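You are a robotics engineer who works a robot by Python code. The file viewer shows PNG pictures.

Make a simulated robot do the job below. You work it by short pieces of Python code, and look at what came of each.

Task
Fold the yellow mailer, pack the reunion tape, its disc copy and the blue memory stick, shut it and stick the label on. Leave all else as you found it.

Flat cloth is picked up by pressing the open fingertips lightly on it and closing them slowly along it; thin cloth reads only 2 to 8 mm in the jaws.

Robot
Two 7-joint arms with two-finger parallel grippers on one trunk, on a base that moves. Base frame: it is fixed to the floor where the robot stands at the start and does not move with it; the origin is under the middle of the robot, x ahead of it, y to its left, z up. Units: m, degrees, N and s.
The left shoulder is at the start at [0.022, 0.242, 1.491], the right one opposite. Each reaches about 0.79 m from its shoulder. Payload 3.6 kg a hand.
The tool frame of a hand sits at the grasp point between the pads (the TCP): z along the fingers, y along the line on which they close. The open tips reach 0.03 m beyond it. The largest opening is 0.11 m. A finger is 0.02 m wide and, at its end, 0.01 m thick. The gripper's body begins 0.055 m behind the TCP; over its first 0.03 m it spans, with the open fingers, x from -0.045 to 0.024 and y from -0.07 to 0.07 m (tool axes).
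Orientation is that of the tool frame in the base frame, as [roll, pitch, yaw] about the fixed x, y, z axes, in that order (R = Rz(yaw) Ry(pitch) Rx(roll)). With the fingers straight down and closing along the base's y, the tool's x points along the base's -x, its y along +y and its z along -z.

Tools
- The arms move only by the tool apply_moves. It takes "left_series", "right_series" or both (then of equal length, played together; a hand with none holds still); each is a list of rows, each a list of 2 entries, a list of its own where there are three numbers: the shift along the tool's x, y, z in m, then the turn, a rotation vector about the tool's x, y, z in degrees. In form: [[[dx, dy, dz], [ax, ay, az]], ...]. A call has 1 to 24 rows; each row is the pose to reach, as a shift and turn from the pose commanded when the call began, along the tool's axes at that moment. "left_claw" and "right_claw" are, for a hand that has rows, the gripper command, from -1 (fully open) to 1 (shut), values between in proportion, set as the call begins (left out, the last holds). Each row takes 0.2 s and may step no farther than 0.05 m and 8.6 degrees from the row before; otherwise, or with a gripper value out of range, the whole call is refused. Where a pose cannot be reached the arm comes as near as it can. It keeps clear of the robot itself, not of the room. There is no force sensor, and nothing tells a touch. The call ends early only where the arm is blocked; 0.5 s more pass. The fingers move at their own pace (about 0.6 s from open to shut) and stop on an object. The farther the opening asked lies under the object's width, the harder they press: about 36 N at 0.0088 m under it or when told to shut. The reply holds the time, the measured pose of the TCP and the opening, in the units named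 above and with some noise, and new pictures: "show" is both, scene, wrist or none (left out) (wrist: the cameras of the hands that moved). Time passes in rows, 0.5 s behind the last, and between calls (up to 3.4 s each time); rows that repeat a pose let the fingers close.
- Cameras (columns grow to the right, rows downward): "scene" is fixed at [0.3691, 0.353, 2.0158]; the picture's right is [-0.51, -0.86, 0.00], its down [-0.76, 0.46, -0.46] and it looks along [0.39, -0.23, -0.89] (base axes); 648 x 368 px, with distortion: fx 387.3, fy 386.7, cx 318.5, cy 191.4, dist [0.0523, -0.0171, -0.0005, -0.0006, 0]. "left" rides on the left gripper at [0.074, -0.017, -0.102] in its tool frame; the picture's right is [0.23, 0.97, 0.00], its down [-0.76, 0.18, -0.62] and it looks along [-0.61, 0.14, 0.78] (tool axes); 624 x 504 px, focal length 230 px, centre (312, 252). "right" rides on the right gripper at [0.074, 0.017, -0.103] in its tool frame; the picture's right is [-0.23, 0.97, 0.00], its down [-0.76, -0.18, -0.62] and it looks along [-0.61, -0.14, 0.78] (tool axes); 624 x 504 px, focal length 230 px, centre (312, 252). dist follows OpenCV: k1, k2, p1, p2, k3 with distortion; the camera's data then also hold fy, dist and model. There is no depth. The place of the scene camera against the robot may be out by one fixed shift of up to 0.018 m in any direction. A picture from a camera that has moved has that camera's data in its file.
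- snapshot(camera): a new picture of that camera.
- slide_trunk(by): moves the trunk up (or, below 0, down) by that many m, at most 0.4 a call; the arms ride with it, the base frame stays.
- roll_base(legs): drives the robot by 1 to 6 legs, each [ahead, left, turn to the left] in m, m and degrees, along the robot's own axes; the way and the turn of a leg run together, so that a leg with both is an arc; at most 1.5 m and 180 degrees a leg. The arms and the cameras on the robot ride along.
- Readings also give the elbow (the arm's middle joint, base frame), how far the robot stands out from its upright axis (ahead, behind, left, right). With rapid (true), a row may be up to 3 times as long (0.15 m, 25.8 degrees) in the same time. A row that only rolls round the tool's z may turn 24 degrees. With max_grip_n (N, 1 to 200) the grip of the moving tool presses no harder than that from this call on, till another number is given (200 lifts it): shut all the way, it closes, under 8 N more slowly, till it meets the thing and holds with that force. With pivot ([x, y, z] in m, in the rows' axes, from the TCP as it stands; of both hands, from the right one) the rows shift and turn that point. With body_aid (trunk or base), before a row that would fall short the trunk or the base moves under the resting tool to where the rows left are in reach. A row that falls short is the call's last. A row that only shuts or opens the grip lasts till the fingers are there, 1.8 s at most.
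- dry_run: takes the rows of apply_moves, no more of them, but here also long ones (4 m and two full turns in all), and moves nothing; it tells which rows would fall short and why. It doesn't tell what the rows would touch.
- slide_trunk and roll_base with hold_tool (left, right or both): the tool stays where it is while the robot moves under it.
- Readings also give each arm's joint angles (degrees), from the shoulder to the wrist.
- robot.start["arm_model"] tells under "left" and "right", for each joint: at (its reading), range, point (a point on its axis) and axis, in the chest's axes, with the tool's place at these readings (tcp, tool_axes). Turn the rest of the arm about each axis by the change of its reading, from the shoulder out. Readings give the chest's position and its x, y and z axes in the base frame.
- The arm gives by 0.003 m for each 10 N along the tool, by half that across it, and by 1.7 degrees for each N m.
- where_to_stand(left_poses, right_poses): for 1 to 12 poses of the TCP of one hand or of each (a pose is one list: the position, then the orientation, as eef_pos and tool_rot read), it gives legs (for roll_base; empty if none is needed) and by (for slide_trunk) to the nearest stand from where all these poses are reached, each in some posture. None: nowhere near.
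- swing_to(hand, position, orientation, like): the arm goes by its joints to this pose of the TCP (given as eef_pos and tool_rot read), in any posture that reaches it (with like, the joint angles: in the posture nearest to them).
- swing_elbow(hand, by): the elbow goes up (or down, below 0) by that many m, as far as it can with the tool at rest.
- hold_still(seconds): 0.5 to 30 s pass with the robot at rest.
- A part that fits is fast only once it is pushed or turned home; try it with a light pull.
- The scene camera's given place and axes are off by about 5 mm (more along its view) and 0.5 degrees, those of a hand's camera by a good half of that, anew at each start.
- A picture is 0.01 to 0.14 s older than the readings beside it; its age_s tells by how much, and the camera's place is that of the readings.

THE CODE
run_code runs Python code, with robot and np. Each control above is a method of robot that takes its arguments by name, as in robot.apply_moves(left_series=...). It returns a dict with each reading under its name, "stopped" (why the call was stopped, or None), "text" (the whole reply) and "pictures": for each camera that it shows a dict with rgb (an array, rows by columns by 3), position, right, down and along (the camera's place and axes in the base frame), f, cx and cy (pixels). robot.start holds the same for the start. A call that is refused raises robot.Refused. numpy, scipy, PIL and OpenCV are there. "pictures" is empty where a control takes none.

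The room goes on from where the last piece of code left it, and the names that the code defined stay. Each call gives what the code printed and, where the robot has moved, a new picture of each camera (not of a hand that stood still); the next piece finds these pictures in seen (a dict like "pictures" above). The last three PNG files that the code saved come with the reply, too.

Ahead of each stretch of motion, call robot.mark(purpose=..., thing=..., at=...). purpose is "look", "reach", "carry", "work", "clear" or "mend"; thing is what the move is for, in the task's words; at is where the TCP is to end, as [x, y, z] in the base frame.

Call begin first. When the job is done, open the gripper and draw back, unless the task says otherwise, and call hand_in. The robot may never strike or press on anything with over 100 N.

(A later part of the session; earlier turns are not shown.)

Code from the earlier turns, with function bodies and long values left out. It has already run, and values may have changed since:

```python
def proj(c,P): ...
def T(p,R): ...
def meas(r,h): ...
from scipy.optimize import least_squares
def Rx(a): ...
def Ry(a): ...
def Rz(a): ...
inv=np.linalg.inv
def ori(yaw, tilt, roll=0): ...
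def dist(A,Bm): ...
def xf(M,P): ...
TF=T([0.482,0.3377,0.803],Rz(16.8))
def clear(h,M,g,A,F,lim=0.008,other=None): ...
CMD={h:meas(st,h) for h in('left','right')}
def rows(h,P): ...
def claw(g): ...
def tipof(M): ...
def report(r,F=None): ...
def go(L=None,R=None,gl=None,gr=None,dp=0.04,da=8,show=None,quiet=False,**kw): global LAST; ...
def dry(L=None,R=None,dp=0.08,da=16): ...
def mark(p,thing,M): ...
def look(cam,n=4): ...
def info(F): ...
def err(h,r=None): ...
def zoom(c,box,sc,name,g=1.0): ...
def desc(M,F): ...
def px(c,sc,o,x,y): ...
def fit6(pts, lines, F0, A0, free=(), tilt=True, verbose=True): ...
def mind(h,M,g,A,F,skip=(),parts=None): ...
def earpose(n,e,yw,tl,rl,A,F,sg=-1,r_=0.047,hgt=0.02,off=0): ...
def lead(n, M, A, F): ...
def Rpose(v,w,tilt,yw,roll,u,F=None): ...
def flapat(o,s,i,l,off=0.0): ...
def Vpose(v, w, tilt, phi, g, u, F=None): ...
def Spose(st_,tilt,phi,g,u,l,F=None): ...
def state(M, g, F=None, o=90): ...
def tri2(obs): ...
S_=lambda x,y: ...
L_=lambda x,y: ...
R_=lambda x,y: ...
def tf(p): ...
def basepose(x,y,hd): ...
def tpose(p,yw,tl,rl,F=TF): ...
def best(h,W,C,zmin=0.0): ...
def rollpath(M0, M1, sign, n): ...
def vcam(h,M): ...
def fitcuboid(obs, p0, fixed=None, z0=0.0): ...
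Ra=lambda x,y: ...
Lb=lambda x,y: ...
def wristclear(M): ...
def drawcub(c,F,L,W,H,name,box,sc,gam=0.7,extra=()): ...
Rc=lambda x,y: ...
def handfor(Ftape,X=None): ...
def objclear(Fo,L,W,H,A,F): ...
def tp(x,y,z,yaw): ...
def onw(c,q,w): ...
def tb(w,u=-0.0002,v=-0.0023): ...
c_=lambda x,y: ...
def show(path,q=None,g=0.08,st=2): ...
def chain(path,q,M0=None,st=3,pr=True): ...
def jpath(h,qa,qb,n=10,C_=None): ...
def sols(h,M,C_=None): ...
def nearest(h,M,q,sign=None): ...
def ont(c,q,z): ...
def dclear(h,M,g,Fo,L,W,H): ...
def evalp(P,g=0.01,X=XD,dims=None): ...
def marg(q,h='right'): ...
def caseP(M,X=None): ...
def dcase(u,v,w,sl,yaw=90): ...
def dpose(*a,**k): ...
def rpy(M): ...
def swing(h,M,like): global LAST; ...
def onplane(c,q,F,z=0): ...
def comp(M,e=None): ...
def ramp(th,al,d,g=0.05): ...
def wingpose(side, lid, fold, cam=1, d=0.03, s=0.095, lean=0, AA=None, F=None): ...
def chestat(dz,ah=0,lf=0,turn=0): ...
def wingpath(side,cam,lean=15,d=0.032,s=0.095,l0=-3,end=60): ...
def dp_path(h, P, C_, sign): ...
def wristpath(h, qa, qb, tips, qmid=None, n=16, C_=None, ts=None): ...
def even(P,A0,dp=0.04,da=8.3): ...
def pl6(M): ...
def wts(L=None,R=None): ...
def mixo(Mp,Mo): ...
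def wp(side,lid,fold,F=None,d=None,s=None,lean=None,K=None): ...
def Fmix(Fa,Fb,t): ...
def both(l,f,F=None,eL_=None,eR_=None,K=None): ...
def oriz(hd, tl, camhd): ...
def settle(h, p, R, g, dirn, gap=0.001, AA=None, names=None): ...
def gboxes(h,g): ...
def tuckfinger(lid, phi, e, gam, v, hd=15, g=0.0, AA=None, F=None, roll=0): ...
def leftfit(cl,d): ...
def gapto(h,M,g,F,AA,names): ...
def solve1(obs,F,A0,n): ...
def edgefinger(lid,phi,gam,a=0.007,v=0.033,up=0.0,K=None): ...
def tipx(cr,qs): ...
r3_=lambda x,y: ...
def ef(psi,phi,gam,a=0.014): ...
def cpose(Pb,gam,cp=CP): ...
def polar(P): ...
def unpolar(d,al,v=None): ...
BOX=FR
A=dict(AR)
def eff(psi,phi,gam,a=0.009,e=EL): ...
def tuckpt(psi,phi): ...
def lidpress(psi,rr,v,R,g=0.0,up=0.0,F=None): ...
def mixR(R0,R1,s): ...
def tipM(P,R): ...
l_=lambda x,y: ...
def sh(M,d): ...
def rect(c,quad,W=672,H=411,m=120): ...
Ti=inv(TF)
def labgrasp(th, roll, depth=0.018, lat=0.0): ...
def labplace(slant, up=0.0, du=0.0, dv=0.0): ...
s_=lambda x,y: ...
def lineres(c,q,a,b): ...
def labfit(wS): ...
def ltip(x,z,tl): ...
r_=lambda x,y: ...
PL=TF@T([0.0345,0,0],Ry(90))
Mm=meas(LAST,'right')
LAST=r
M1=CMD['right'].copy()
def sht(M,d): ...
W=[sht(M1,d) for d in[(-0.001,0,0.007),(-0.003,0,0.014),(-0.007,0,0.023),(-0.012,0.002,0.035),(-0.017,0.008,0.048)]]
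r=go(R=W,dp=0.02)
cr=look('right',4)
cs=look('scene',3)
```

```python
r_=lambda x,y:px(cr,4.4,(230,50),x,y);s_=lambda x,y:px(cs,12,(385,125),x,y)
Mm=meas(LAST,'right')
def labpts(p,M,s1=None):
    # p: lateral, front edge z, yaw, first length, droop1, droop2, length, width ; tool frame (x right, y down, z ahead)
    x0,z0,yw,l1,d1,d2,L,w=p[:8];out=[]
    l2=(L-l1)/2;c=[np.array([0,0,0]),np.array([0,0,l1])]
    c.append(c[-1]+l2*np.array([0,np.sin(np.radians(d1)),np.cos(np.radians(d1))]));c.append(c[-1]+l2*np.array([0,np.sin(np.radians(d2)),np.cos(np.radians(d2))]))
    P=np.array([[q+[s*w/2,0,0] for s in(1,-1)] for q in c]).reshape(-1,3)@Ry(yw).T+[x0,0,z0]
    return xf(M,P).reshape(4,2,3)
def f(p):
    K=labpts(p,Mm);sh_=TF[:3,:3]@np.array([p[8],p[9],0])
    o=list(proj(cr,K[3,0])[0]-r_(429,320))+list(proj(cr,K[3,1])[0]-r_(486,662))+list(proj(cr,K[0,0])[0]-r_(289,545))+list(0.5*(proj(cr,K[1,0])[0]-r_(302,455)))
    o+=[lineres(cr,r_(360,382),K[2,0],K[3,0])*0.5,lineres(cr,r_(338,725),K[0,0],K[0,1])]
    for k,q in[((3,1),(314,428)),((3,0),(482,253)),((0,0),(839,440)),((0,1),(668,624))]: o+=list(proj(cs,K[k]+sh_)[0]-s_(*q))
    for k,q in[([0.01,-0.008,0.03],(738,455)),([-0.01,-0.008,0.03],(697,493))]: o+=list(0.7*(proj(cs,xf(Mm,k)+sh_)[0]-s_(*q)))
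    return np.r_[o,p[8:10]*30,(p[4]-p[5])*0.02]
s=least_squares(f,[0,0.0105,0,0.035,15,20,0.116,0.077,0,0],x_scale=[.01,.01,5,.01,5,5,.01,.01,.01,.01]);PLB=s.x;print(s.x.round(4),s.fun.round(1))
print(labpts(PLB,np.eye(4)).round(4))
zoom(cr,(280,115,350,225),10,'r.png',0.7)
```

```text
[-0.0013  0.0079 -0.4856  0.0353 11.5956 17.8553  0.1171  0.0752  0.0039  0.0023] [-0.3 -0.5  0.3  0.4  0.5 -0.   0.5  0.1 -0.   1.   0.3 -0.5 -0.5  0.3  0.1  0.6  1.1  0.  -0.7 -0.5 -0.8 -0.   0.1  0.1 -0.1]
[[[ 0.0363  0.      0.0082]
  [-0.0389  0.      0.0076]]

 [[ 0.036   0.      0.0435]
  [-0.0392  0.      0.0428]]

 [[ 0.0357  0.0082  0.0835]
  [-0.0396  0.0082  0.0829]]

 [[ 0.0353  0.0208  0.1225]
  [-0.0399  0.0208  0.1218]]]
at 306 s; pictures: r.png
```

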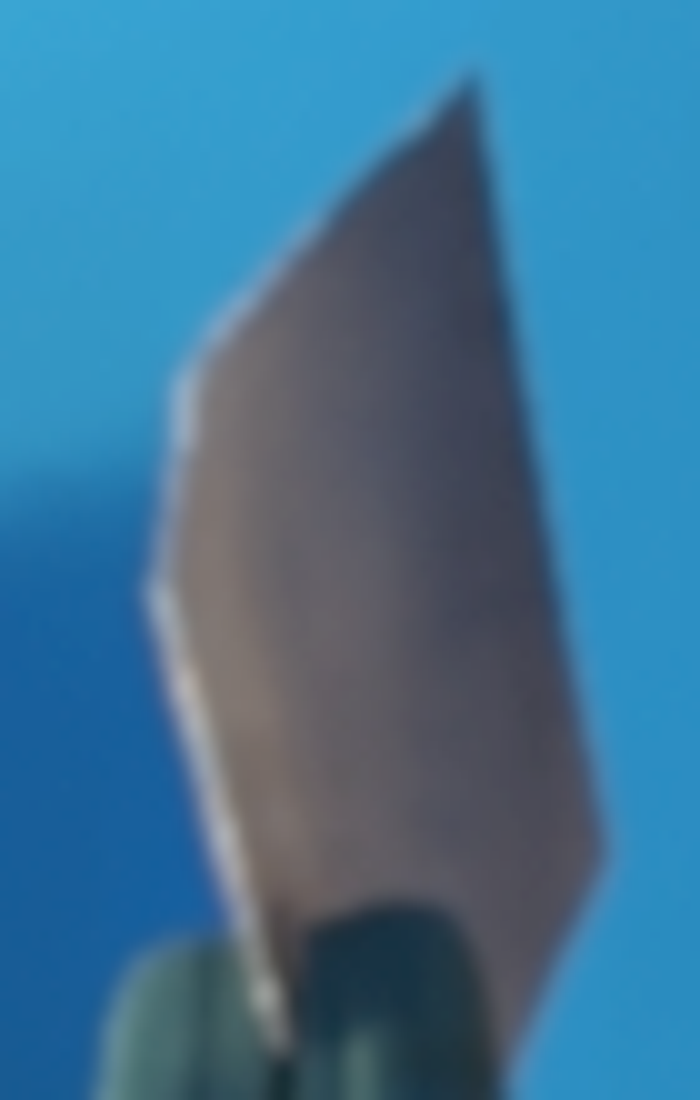

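```python
BOX=BOX@T([-0.0005,-0.0003,0],Rz(0.35));Bi=inv(BOX);A=dict(A,lid=92,tuck=88);info(BOX)
def rtip(u,v,w,sg,hd=-0.5): R=BOX[:3,:3]@ori(hd,90-sg,-90);return T(xf(BOX,[u,v,w])[0]-R[:,2]*0.03,R)
E0=np.array([0.002,-0.001,0.003])
Hv=comp(rtip(-0.0318,-0.0205,0.101,5),E0)
P0=xf(Bi,tipof(CMD['right']))[0];Pe=xf(Bi,tipof(Hv))[0];R0=CMD['right'][:3,:3];print(P0,Pe)
n=17;W=[]
for s in np.linspace(0,1,n+1)[1:]:
    e=s*s*(3-2*s)*0.6+0.4*s
    p=P0+(Pe-P0)*e;p[2]=P0[2]+0.004*np.sin(np.pi*e)+(Pe[2]-P0[2])*e**6;W.append(tipM(p,mixR(R0,Hv[:3,:3],e)))
print(max(dist(a,b)[0] for a,b in zip([CMD['right']]+W,W)))
for M in W[::2]: print(desc(M,BOX)[:40],'label low',xf(Bi,labpts(PLB,M)[3]).round(3).tolist(),clear('right',M,0,A,BOX,other=('left',CMD['left'],0)))
dry(R=W)
mark('carry','label',W[-1])
r=go(R=W,dp=0.0499)
cr=look('right',4);cs=look('scene',6);cl=look('left',4)
zoom(cr,(230,50,450,300),4.4,'r.png',0.9);zoom(cs,(250,230,370,350),9,'s.png',0.8);zoom(cl,(150,20,500,290),3.4,'l.png',0.7)
```

```text
yaw 18.5 centre in table frame [ 0.1045 -0.1531  0.0008]
[-0.0845 -0.5577  0.1174] [-0.0338 -0.0195  0.098 ]
0.04123309031872507
tip [-0.083 -0.542  0.118] tilt 89 head  label low [[0.008, -0.581, 0.096], [0.01, -0.506, 0.096]] []
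tip [-0.078 -0.493  0.119] tilt 89 head  label low [[0.012, -0.532, 0.097], [0.014, -0.457, 0.096]] []
tip [-0.072 -0.427  0.12 ] tilt 88 head  label low [[0.018, -0.465, 0.097], [0.02, -0.39, 0.097]] []
tip [-0.065 -0.35   0.121] tilt 88 head  label low [[0.026, -0.388, 0.097], [0.027, -0.313, 0.097]] []
tip [-0.057 -0.268  0.121] tilt 87 head  label low [[0.033, -0.306, 0.096], [0.034, -0.23, 0.095]] []
tip [-0.05  -0.188  0.119] tilt 86 head  label low [[0.041, -0.225, 0.092], [0.041, -0.15, 0.092]] []
tip [-0.043 -0.115  0.114] tilt 86 head  label low [[0.047, -0.152, 0.086], [0.048, -0.077, 0.086]] []
tip [-0.037 -0.057  0.106] tilt 85 head  label low [[0.053, -0.094, 0.077], [0.053, -0.018, 0.078]] []
tip [-0.034 -0.019  0.098] tilt 85 head  label low [[0.056, -0.056, 0.069], [0.056, 0.02, 0.069]] []
17 rows: every row is in reach
left tip [-0.0048  0.0768  0.0824] err mm [ 2.6 -1.5 -1.4] deg 0.2 w 0.0001 q [ 52.  39. -82.  69. 135. -59. -80.] elb t 0.38 z 1.18
right tip [-0.0346 -0.0196  0.0978] err mm [-0.8 -0.1 -0.2] deg 0.5 w 0.0 q [  32.   -2. -104.   63.  -21. -104.   60.] elb t -0.24 z 1.07
t 310.0 stopped None
at 310 s; pictures: scene, right, r.png, s.png, l.png
```

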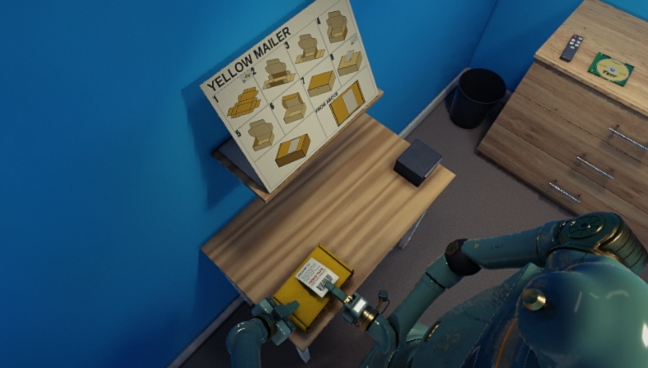

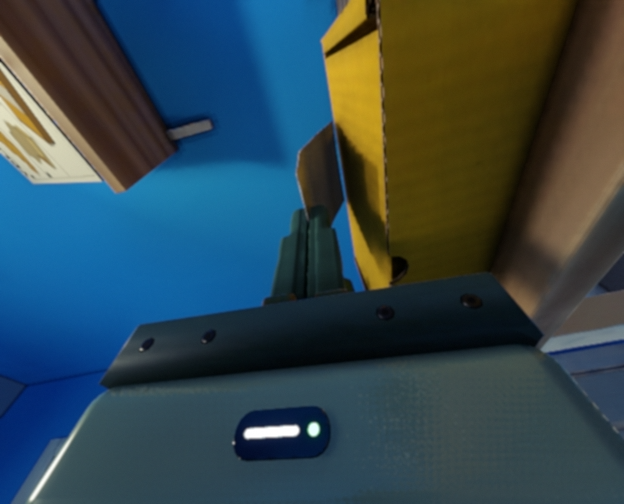

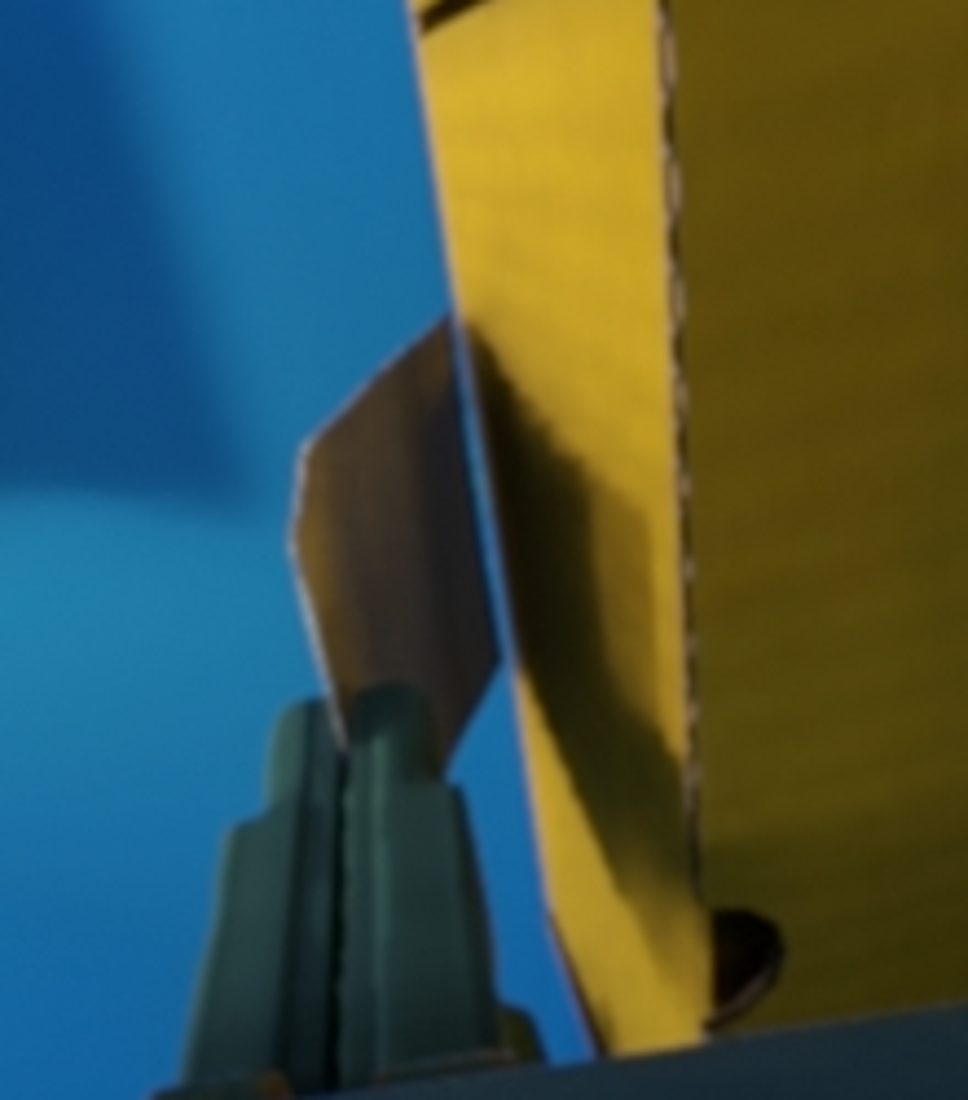

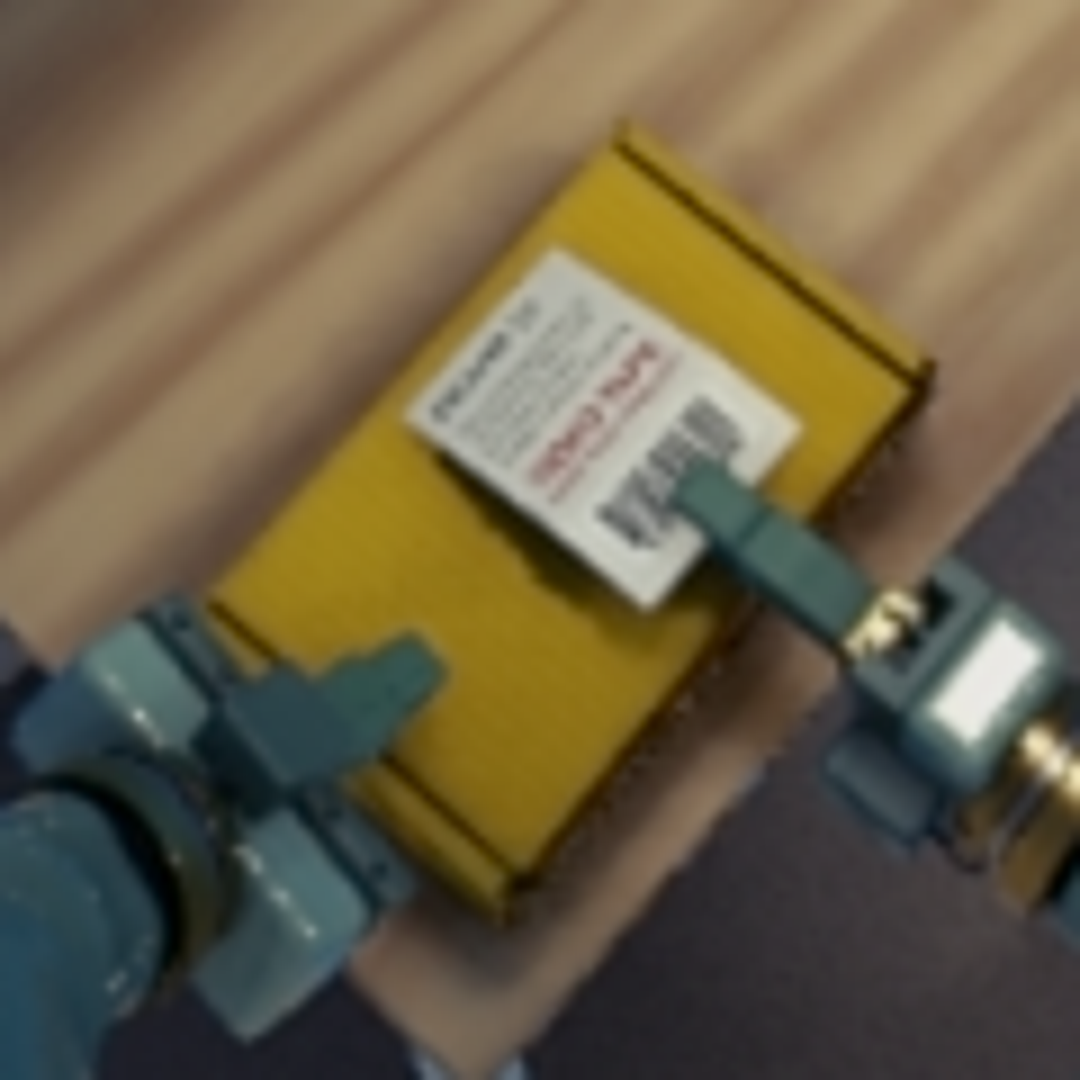

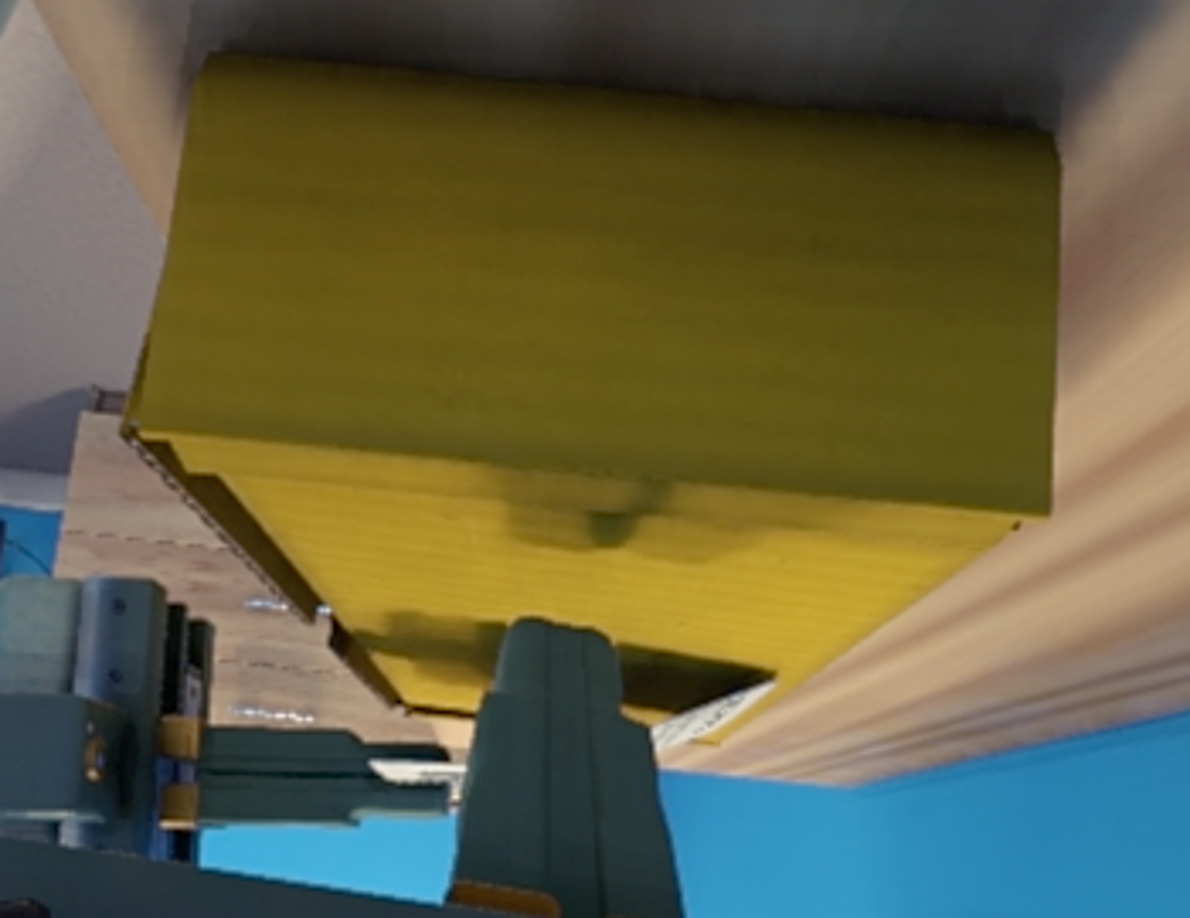

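```python
s_=lambda x,y:px(cs,9,(250,230),x,y);l_=lambda x,y:px(cl,3.4,(150,20),x,y);r_=lambda x,y:px(cr,4.4,(230,50),x,y)
ptsS=[(cs,s_(613,147),'lid',(0.13,-0.100,-0.0012)),(cs,s_(915,385),'lid',(0.262,-0.100,-0.0012)),(cs,s_(519,880),'lid',(0.262,0.100,-0.0012)),(cs,s_(211,602),'lid',(0.13,0.100,-0.0012))]
lnsS=[(cs,s_(*q),'lid',(0.13,-0.1,-0.0012),(0.13,0.1,-0.0012)) for q in[(270,535),(350,440),(560,198)]]+[(cs,s_(*q),'lid',(0.13,-0.1,-0.0012),(0.26,-0.1,-0.0012)) for q in[(700,211),(850,330)]]+[(cs,s_(*q),'lid',(0.13,0.1,-0.0012),(0.26,0.1,-0.0012)) for q in[(250,638),(450,818)]]
FS,_=fit6(ptsS,lnsS,BOX,A,tilt=False);info(FS)
for q,w in[((403,417),0.065),((553,245),0.065),((803,428),0.0998),((648,612),0.0998)]: print('scene',xf(inv(FS),onplane(cs,s_(*q),FS,w))[0].round(4))
pl=[(cl,l_(208,53),'oL',(-0.0685,0.11,-0.0012)),(cl,l_(1057,133),'oL',(0.0685,0.11,-0.0012)),(cl,l_(1051,516),'oL',(0.0685,0.173,-0.0012)),(cl,l_(132,428),'oL',(-0.0685,0.173,-0.0012)),(cl,l_(720,744),'sR',(0.066,-0.173,-0.0012))]
ll=[(cl,l_(*q),'lid',(0.13,-0.1,-0.0012),(0.13,0.1,-0.0012)) for q in[(950,570),(850,643)]]+[(cl,l_(*q),'lid',(0.262,-0.1,-0.0012),(0.262,0.1,-0.0012)) for q in[(230,488),(310,595),(385,690)]]
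FL,AL=fit6(pl,ll,BOX,A,free=('lid',),tilt=True);info(FL)
PV=FL@T([0,0.0195,0],Rx(90))
for q in[(777,679),(368,762)]: print('left',xf(inv(FL),onplane(cl,l_(*q),PV))[0].round(4))
Mm=meas(LAST,'right')
for q,x in[((452,314),0.0353),((499,658),-0.0399),((291,545),0.0363)]: P=onplane(cr,r_(*q),Mm@T([x,0,0],Ry(90)));print('right',xf(Bi,P)[0].round(4),xf(inv(Mm),P)[0].round(4))
print('hinge edge by right cam',[xf(Bi,onplane(cr,r_(*q),BOX@T([0.067,0,0],Ry(90))))[0].round(4) for q in[(425,100),(470,400),(530,800)]])
```

```text
shift mm [-5.4  4.4  0. ] yaw/rx/ry [ 1.12 -0.    0.  ] {} res [-0.5 -0.2 -0.5  0.6  0.6 -0.6  0.3 -0.4 -0.1  0.2  0.3 -0.9 -1.2  0.7  0.9]
yaw 19.6 centre in table frame [ 0.099  -0.1489  0.0008]
scene [0.0585 0.0169 0.065 ]
scene [ 0.0582 -0.0599  0.065 ]
scene [-0.05   -0.0567  0.0998]
scene [-0.0485  0.02    0.0998]
shift mm [0.1 0.2 0.4] yaw/rx/ry [0.14 0.05 0.68] {'lid': 90.6} res [-2.1  0.9 -0.3  1.4  0.4 -2.1  1.3 -1.9 -2.1 -0.2 -1.5 -1.2  2.1 -0.9 -2.6]
yaw 18.7 centre in table frame [ 0.1046 -0.1529  0.0012]
left [0.0552 0.0195 0.0666]
left [-0.0505  0.0195  0.0991]
right [ 0.0687 -0.0558  0.0619] [0.0353 0.0276 0.1362]
right [0.0633 0.0195 0.0642] [-0.0399  0.0252  0.1301]
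right [-0.0478 -0.0558  0.0987] [0.0363 0.0004 0.0171]
hinge edge by right cam [array([ 0.067 , -0.0912,  0.0609]), array([ 0.067 , -0.0392,  0.0611]), array([0.067 , 0.0653, 0.0616])]
at 310 s; pictures: none, as the robot has not moved
```

```python
E1=np.array([-0.0008,0,0])
WRr=[comp(rtip(u,v,w,sg,hd),E1) for u,v,w,sg,hd in[(-0.0342,-0.0196,0.0968,5,0),(-0.0344,-0.0196,0.095,5.5,0.3),(-0.0351,-0.0196,0.092,6.8,0.3),(-0.0359,-0.0196,0.089,8,0.3),(-0.0366,-0.0196,0.086,9.4,0.3),(-0.0372,-0.0196,0.083,10.8,0.3),(-0.0377,-0.0196,0.080,12,0.3),(-0.038,-0.0196,0.078,13,0.3),(-0.038,-0.0196,0.078,13,0.3)]]
RQ=BOX[:3,:3]@oriz(-92,32,84);EQ=np.array([0.0026,-0.0015,0])
def dab(u,up,psi=-1.5,v=-0.026): return comp(lidpress(psi,0.067-u,v,RQ,up=up)[0],EQ)
Lh=dab(0.041,0.012);Pa=xf(Bi,tipof(CMD['left']))[0];Pb=xf(Bi,tipof(Lh))[0];Pm=np.array([0.038,0.035,0.112]);R0=CMD['left'][:3,:3]
WLl=[]
for s in np.linspace(0,1,10)[1:]:
    e=s*s*(3-2*s)*0.5+0.5*s;WLl.append(tipM((1-e)**2*Pa+2*e*(1-e)*Pm+e*e*Pb,mixR(R0,RQ,e)))
for a,b in zip(WLl,WRr): print(desc(a,BOX)[:36],clear('left',a,0,A,BOX,other=('right',b,0)),clear('right',b,0,A,BOX))
dry(L=WLl+[dab(0.041,-0.0045)],R=WRr+[WRr[-1]])
mark('carry','label',WRr[-1])
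r=go(L=WLl,R=WRr,dp=0.04)
cr=look('right',4);cs=look('scene',6);cl=look('left',4)
zoom(cr,(230,0,450,300),3.6,'r.png',0.9);zoom(cs,(250,230,370,350),9,'s.png',0.8);zoom(cl,(50,0,500,300),2.8,'l.png',0.7)
```

```text
tip [-0.001  0.072  0.088] tilt 45 h [] []
tip [0.007 0.063 0.092] tilt 44 head [] []
tip [0.016 0.051 0.095] tilt 42 head [] []
tip [0.023 0.038 0.097] tilt 40 head [] []
tip [0.03  0.024 0.096] tilt 38 head [] []
tip [0.034 0.009 0.093] tilt 36 head [] []
tip [ 0.037 -0.004  0.089] tilt 34 h [] []
tip [ 0.038 -0.016  0.083] tilt 33 h [] []
tip [ 0.038 -0.025  0.079] tilt 32 h [] []
10 rows: every row is in reach
left tip [ 0.0387 -0.0268  0.0785] err mm [ 0.8 -2.3 -0.5] deg 0.3 w 0.0001 q [ 64.  20. -95.  62. 117. -52. -54.] elb t 0.28 z 1.20
right tip [-0.0377 -0.0202  0.0785] err mm [-0.5 -0.6  0.5] deg 0.6 w 0.0 q [  33.   -0. -103.   67.  -16.  -99.   55.] elb t -0.25 z 1.07
t 312.1 stopped None
at 312 s; pictures: scene, right, left, r.png, s.png, l.png
```

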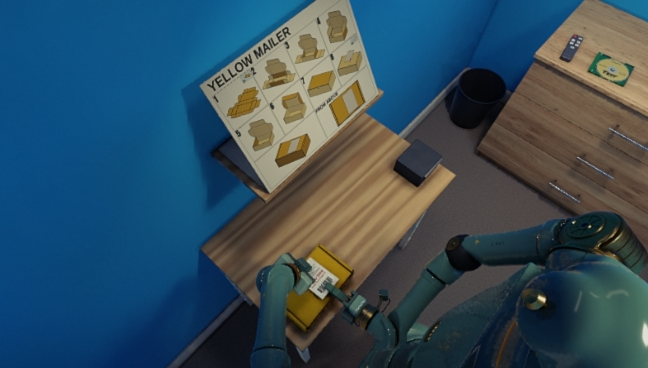

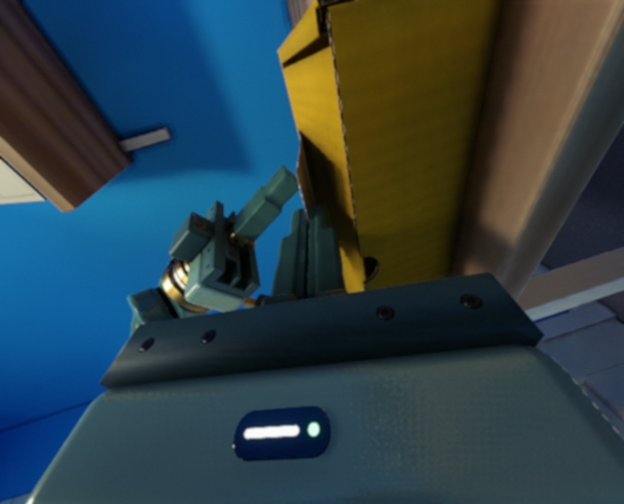

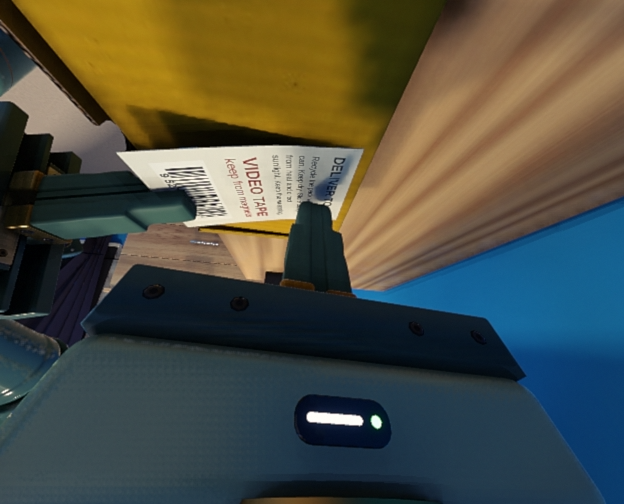

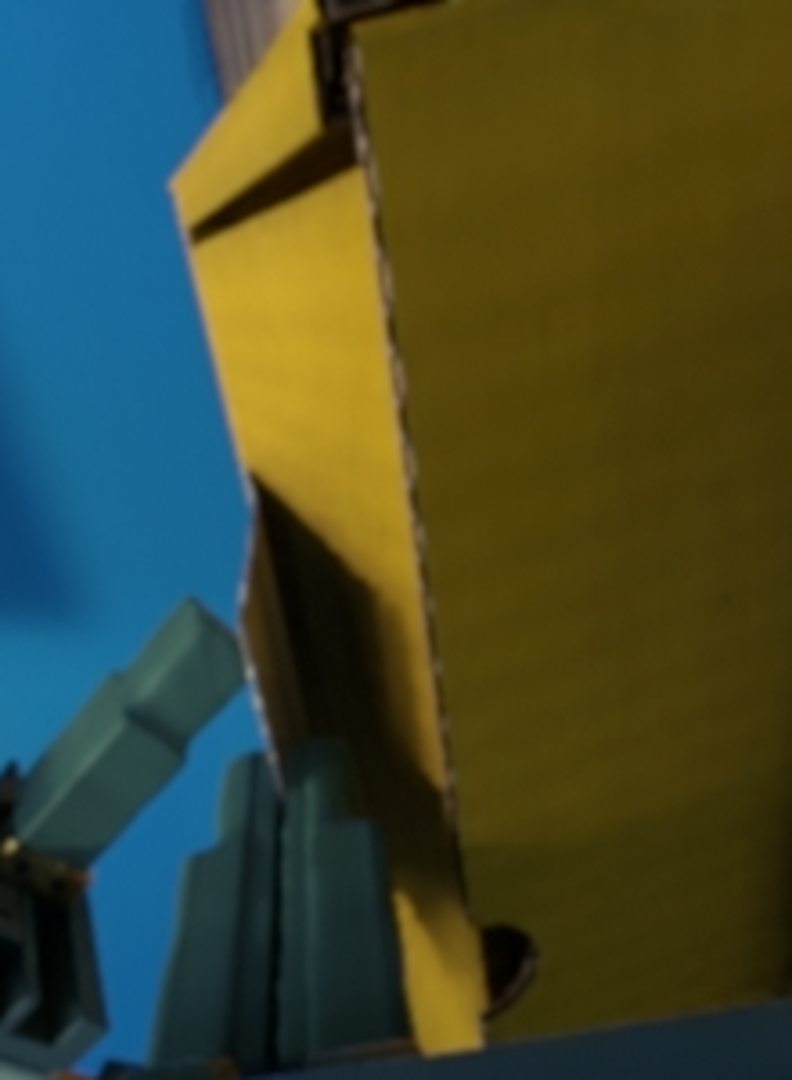

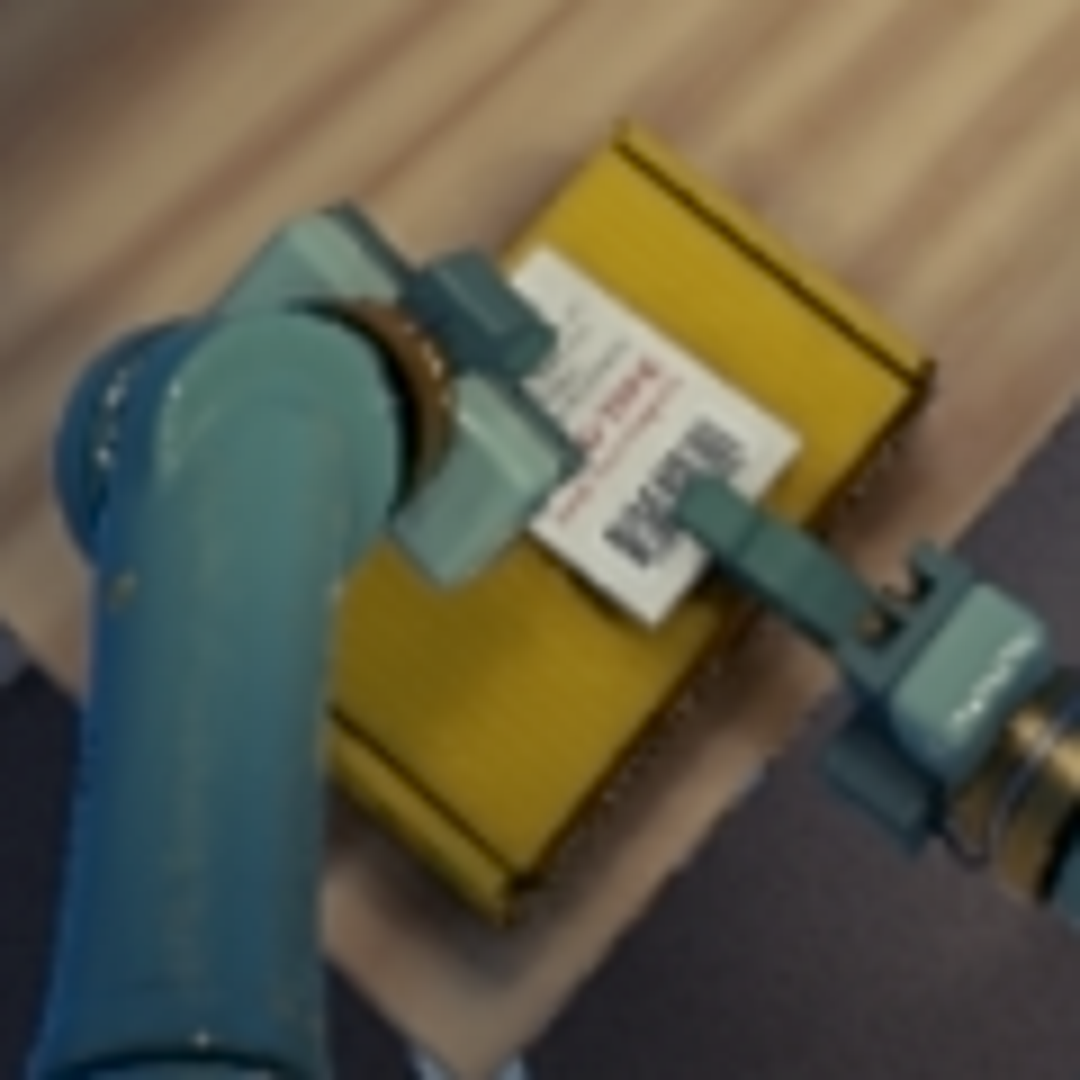

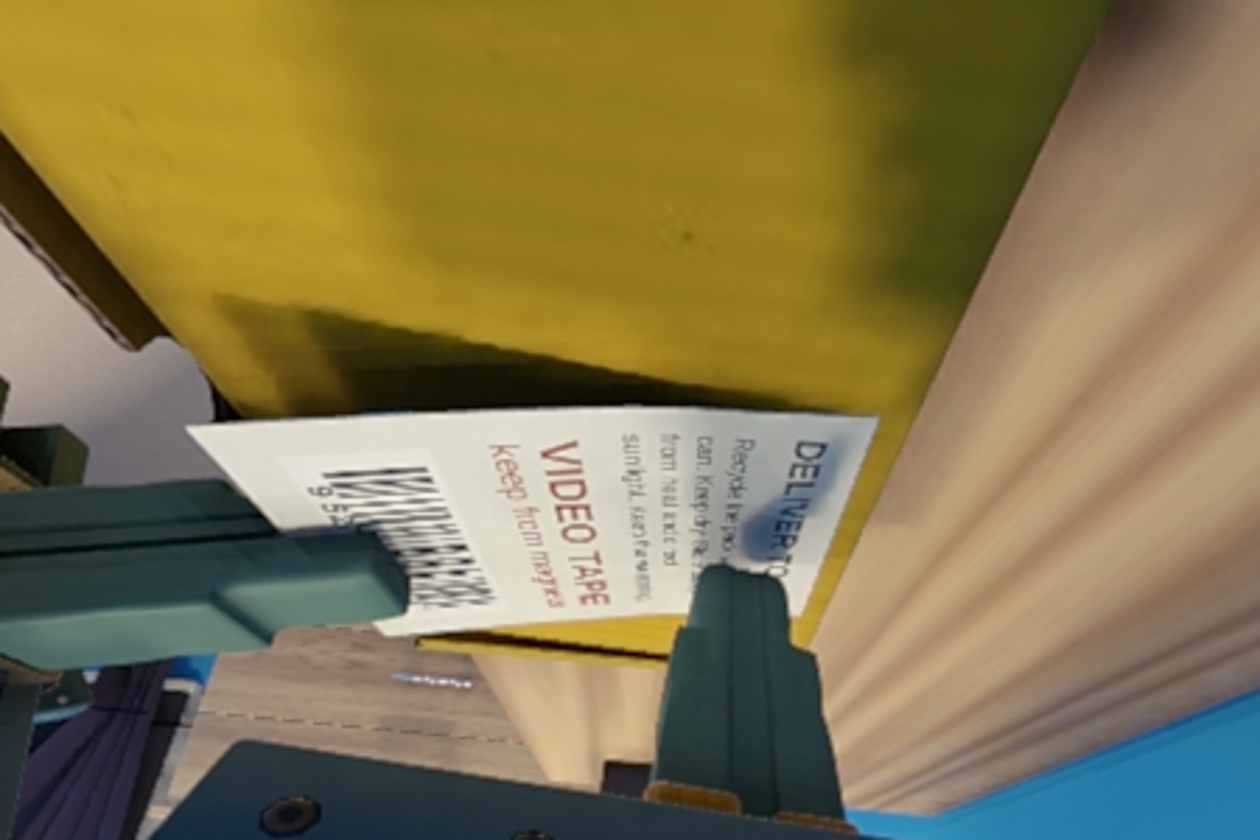

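```python
s_=lambda x,y:px(cs,9,(250,230),x,y);l_=lambda x,y:px(cl,2.8,(50,0),x,y)
for q,w in[((545,244),0.063),((802,443),0.0825),((655,630),0.0825)]: print('scene',xf(inv(FS),onplane(cs,s_(*q),FS,w))[0].round(4))
for nm,q,w in[('far-left',(879,416),0.063),('far edge',(803,612),0.063),('hinge',(1108,5),0.0622),('hinge',(950,345),0.0622),('hinge',(815,635),0.0622),('kink',(660,406),0.066),('near-left',(187,427),0.0825),('near-right',(385,636),0.0825),('lid front',(5,140),0.059),('lid front',(235,408),0.059)]: print(nm,xf(Bi,onplane(cl,l_(*q),BOX,w))[0].round(4))
```

```text
scene [ 0.0609 -0.0589  0.063 ]
scene [-0.0508 -0.0568  0.0825]
scene [-0.0517  0.02    0.0825]
far-left [0.0624 0.0168 0.063 ]
far edge [ 0.0628 -0.0591  0.063 ]
hinge [0.0691 0.0722 0.0622]
hinge [0.0692 0.0322 0.0622]
hinge [ 0.0696 -0.0746  0.0622]
kink [0.0231 0.0156 0.066 ]
near-left [-0.0519  0.0155  0.0825]
near-right [-0.0531 -0.0635  0.0825]
lid front [-0.0665  0.0408  0.059 ]
lid front [-0.0658 -0.0069  0.059 ]
at 312 s; pictures: none, as the robot has not moved
```

```python
R1=sh(CMD['right'],(-0.0015,0.0005,0))
WLl=[dab(0.042,u,v=-0.025) for u in(0.007,0.003,0.0,-0.0025,-0.0045)]
mark('work','label',WLl[-1])
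r=go(L=WLl,R=[R1]*5,dp=0.04)
cr=look('right',3);cl=look('left',3)
zoom(cr,(230,0,450,300),3.6,'r.png',0.9);zoom(cl,(50,0,500,300),2.8,'l.png',0.7)
```

```text
left tip [ 0.0409 -0.0233  0.0674] err mm [1.5 0.2 4.9] deg 0.3 w 0.0001 q [ 62.  19. -93.  58. 118. -53. -57.] elb t 0.28 z 1.19
right tip [-0.0387 -0.0191  0.078 ] err mm [-0. -0.  0.] deg 0.5 w 0.0 q [  33.   -0. -103.   68.  -16.  -99.   55.] elb t -0.25 z 1.07
t 313.3 stopped None
at 313 s; pictures: scene, left, r.png, l.png
```

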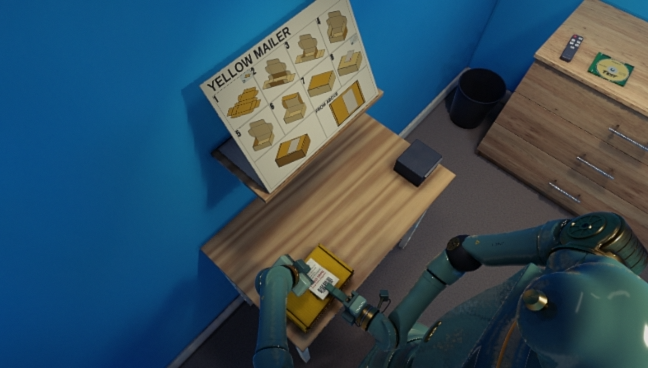

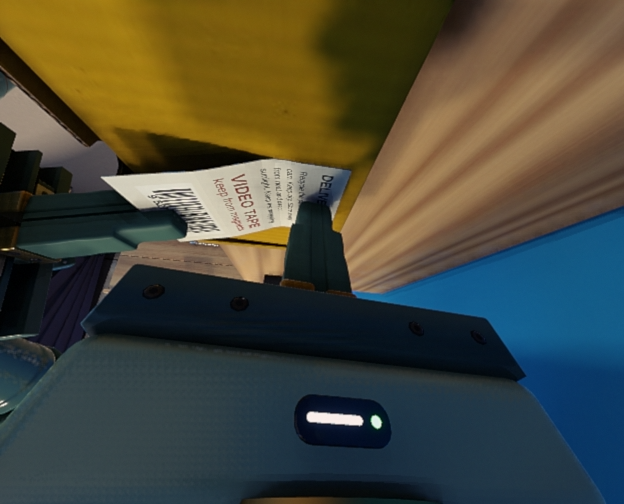

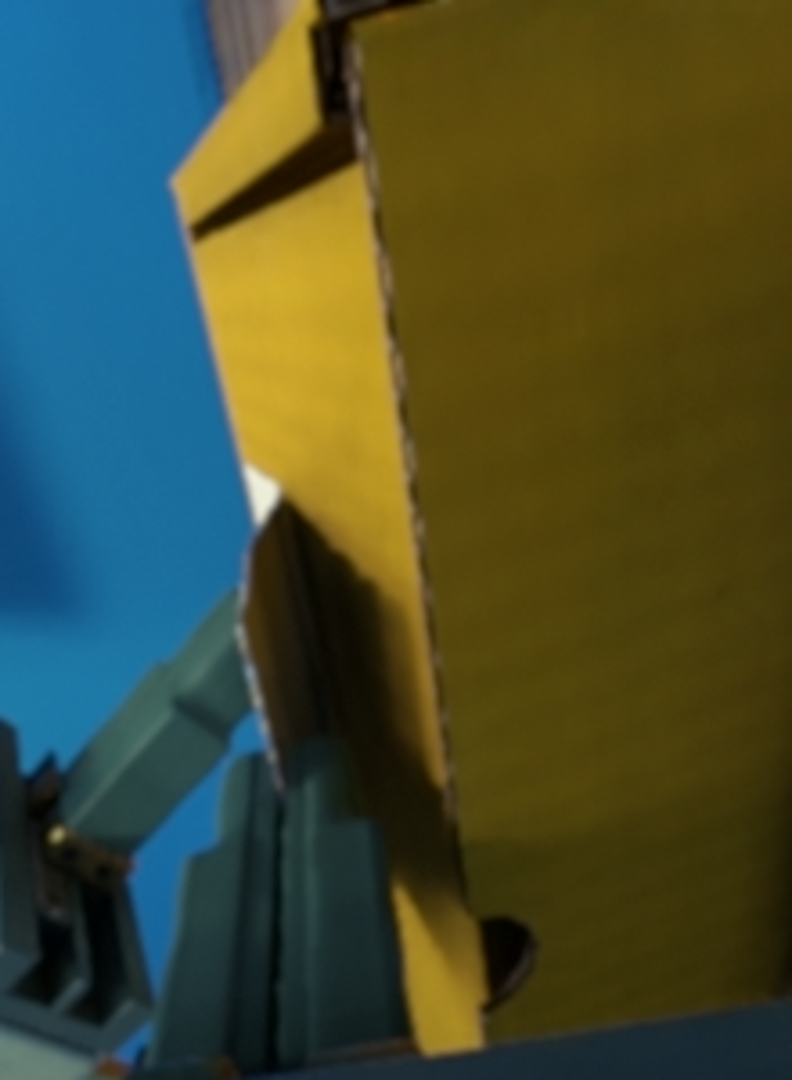

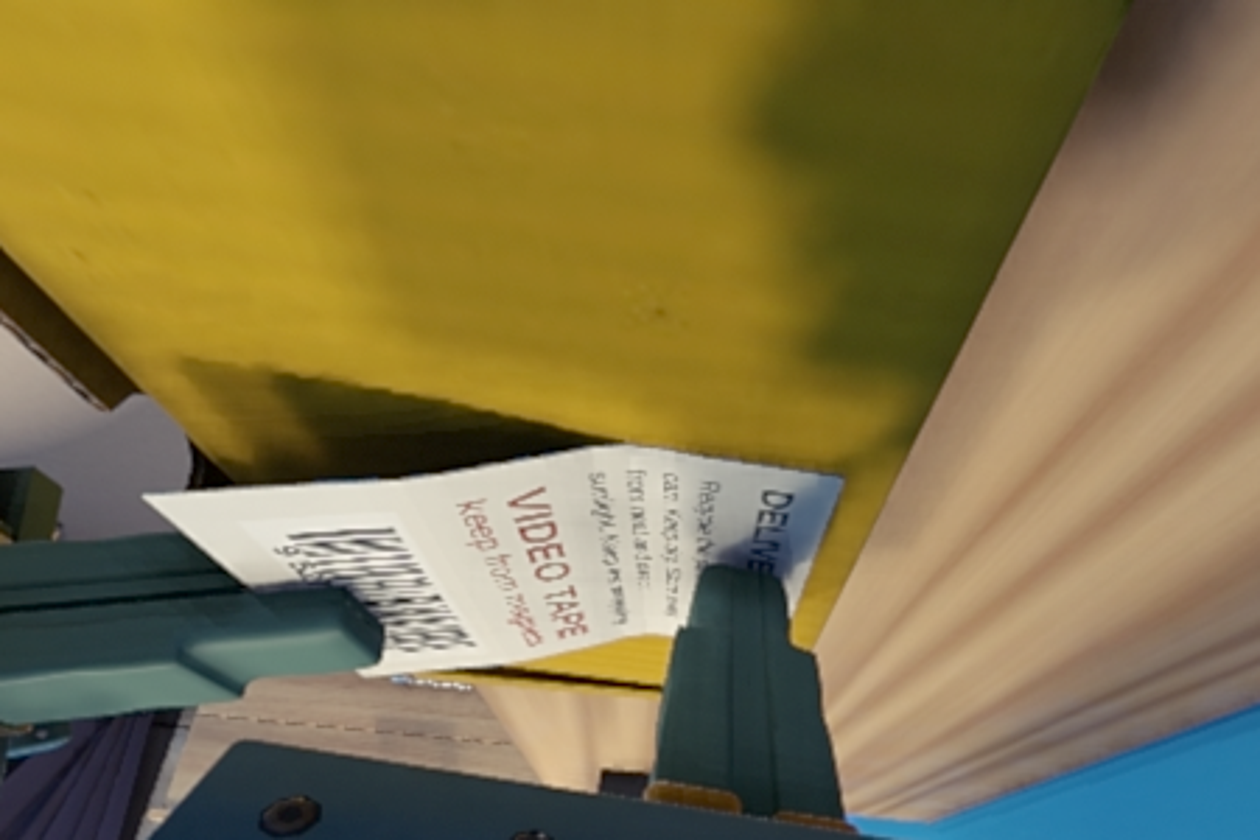

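```python
M1=CMD['right'].copy()
W=[M1,M1]+[T(M1[:3,3]-M1[:3,2]*d+[0,0,z],M1[:3,:3]) for d,z in[(0.003,0),(0.010,0),(0.020,0),(0.032,0.001),(0.042,0.002)]]
dry(R=W[2:])
mark('clear','label',W[-1])
r=robot.apply_moves(right_series=rows('right',W),right_claw=claw(0.007));LAST=r;CMD['right']=W[-1];report(r)
cr=look('right',3);cl=look('left',3)
zoom(cr,(230,0,450,300),3.6,'r.png',0.9);zoom(cl,(50,0,500,300),2.8,'l.png',0.7)
```

```text
5 rows: every row is in reach
left tip [ 0.0409 -0.0234  0.0675] err mm [1.5 0.1 5. ] deg 0.4 w 0.0001 q [ 62.  19. -93.  58. 118. -53. -57.] elb t 0.28 z 1.19
right tip [-0.0803 -0.0198  0.0917] err mm [-0.7 -0.5  2.3] deg 0.5 w 0.0061 q [  29.    2. -103.   76.  -16. -107.   54.] elb t -0.26 z 1.06
t 315.5 stopped None
at 315 s; pictures: scene, right, r.png, l.png
```

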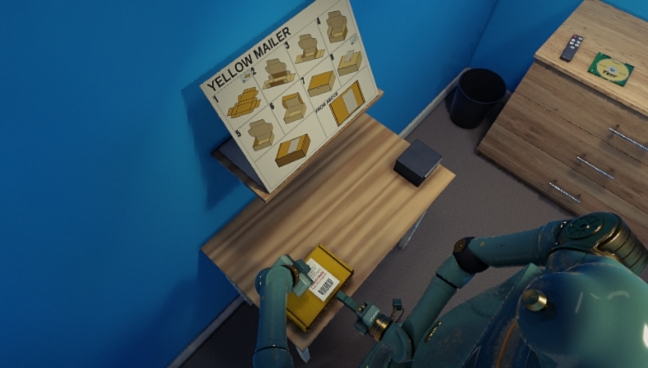

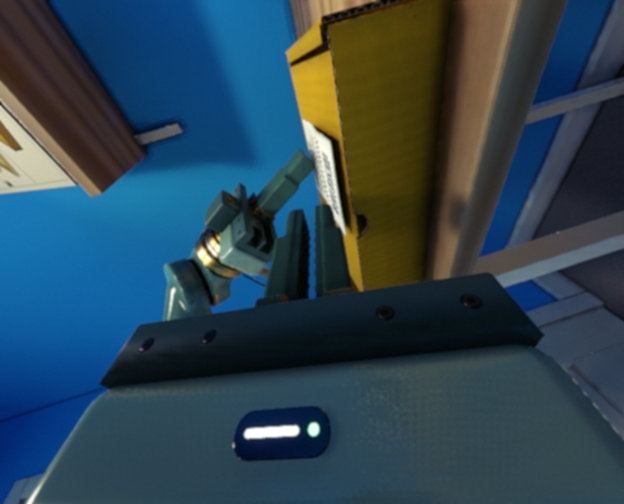

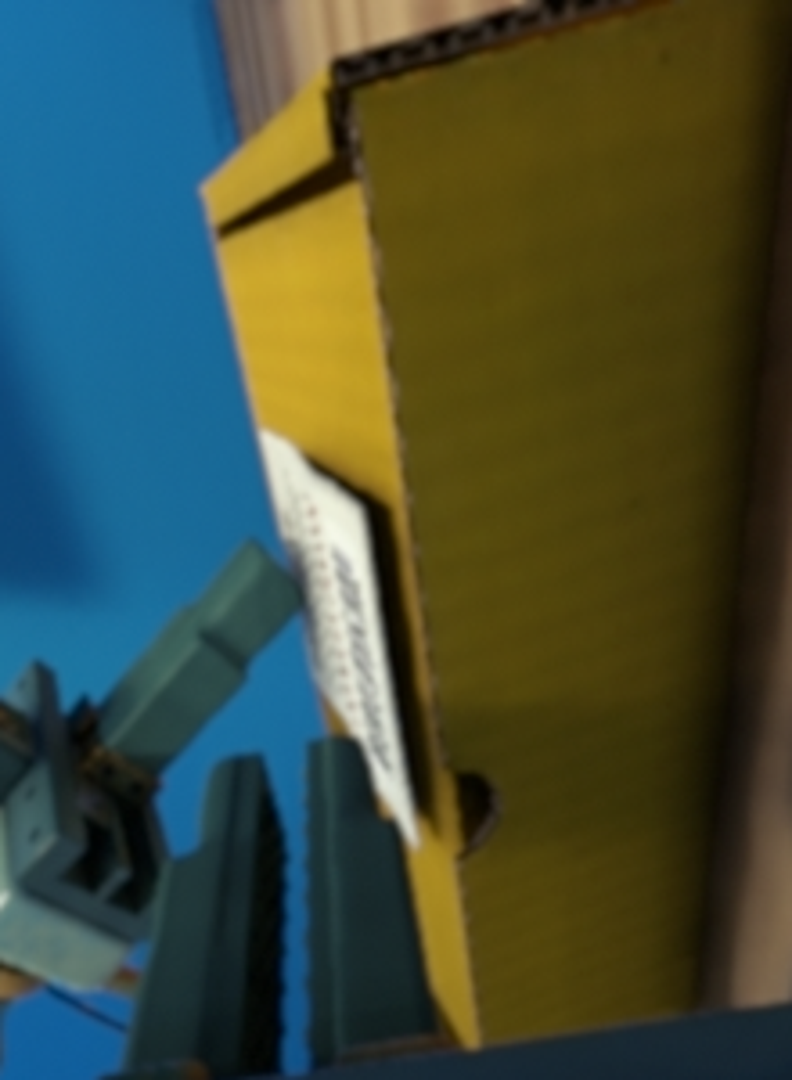

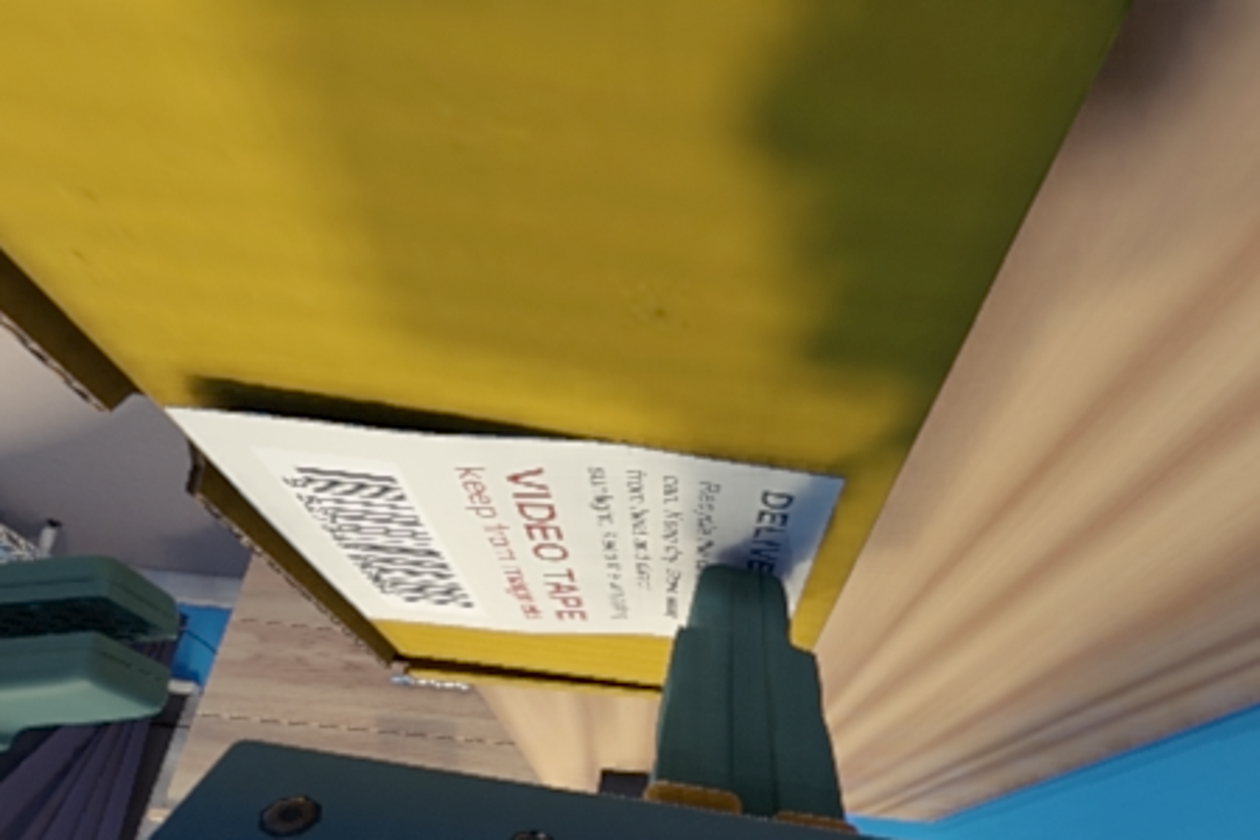

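```python
def hop(u0,u1,psi,h=0.014):
    return [dab(u0,0.004,v=-0.025),dab(u0+(u1-u0)*0.2,h*0.85,v=-0.025),dab((u0+u1)/2,h,v=-0.025),dab(u0+(u1-u0)*0.85,h*0.8,v=-0.025),dab(u1,0.004,psi,v=-0.025),dab(u1,-0.001,psi,v=-0.025),dab(u1,-0.004,psi,v=-0.025)]
H1=hop(0.042,0.002,-2);H2=hop(0.002,-0.036,-2.2)
for M in(H2[3],H2[-1]): print(desc(M,BOX),clear('left',M,0,A,BOX,other=('right',meas(LAST,'right'),0.007)))
dry(L=H1+H2)
mark('work','label',H1[-1])
r=go(L=H1,dp=0.04)
cl=look('left',3);zoom(cl,(100,20,550,300),2.8,'l.png',0.7)
mark('work','label',H2[-1])
r=go(L=H2,dp=0.04)
cr=look('right',3);cl=look('left',3)
zoom(cr,(230,0,450,300),3.6,'r.png',0.9);zoom(cl,(170,20,620,300),2.8,'l2.png',0.7)
```

```text
tip [-0.033 -0.024  0.076] tilt 32 head -92 xaxis [ 0.11  0.84 -0.53] ['HAND fin-/tip- 29']
tip [-0.039 -0.023  0.06 ] tilt 32 head -92 xaxis [ 0.11  0.84 -0.53] ['lid/tip- -4', 'HAND fin-/tip- 24']
14 rows: every row is in reach
left tip [ 0.0034 -0.0265  0.0647] err mm [ 4.1 -3.   3.4] deg 0.6 w 0.0001 q [ 63.  24. -98.  70. 110. -46. -49.] elb t 0.30 z 1.20
right tip [-0.0812 -0.0199  0.0905] err mm [-1.6 -0.5  1.1] deg 0.5 w 0.0061 q [  29.    2. -103.   76.  -16. -107.   54.] elb t -0.26 z 1.07
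t 317.0 stopped None
left tip [-0.039  -0.025   0.0641] err mm [-0.4 -1.5  4.4] deg 0.2 w 0.0001 q [  63.   28. -102.   82.  100.  -42.  -40.] elb t 0.33 z 1.20
right tip [-0.0814 -0.0196  0.0906] err mm [-1.8 -0.3  1.1] deg 0.6 w 0.0061 q [  29.    2. -103.   76.  -16. -107.   54.] elb t -0.26 z 1.07
t 318.6 stopped None
at 319 s; pictures: scene, left, l.png, r.png, l2.png
```

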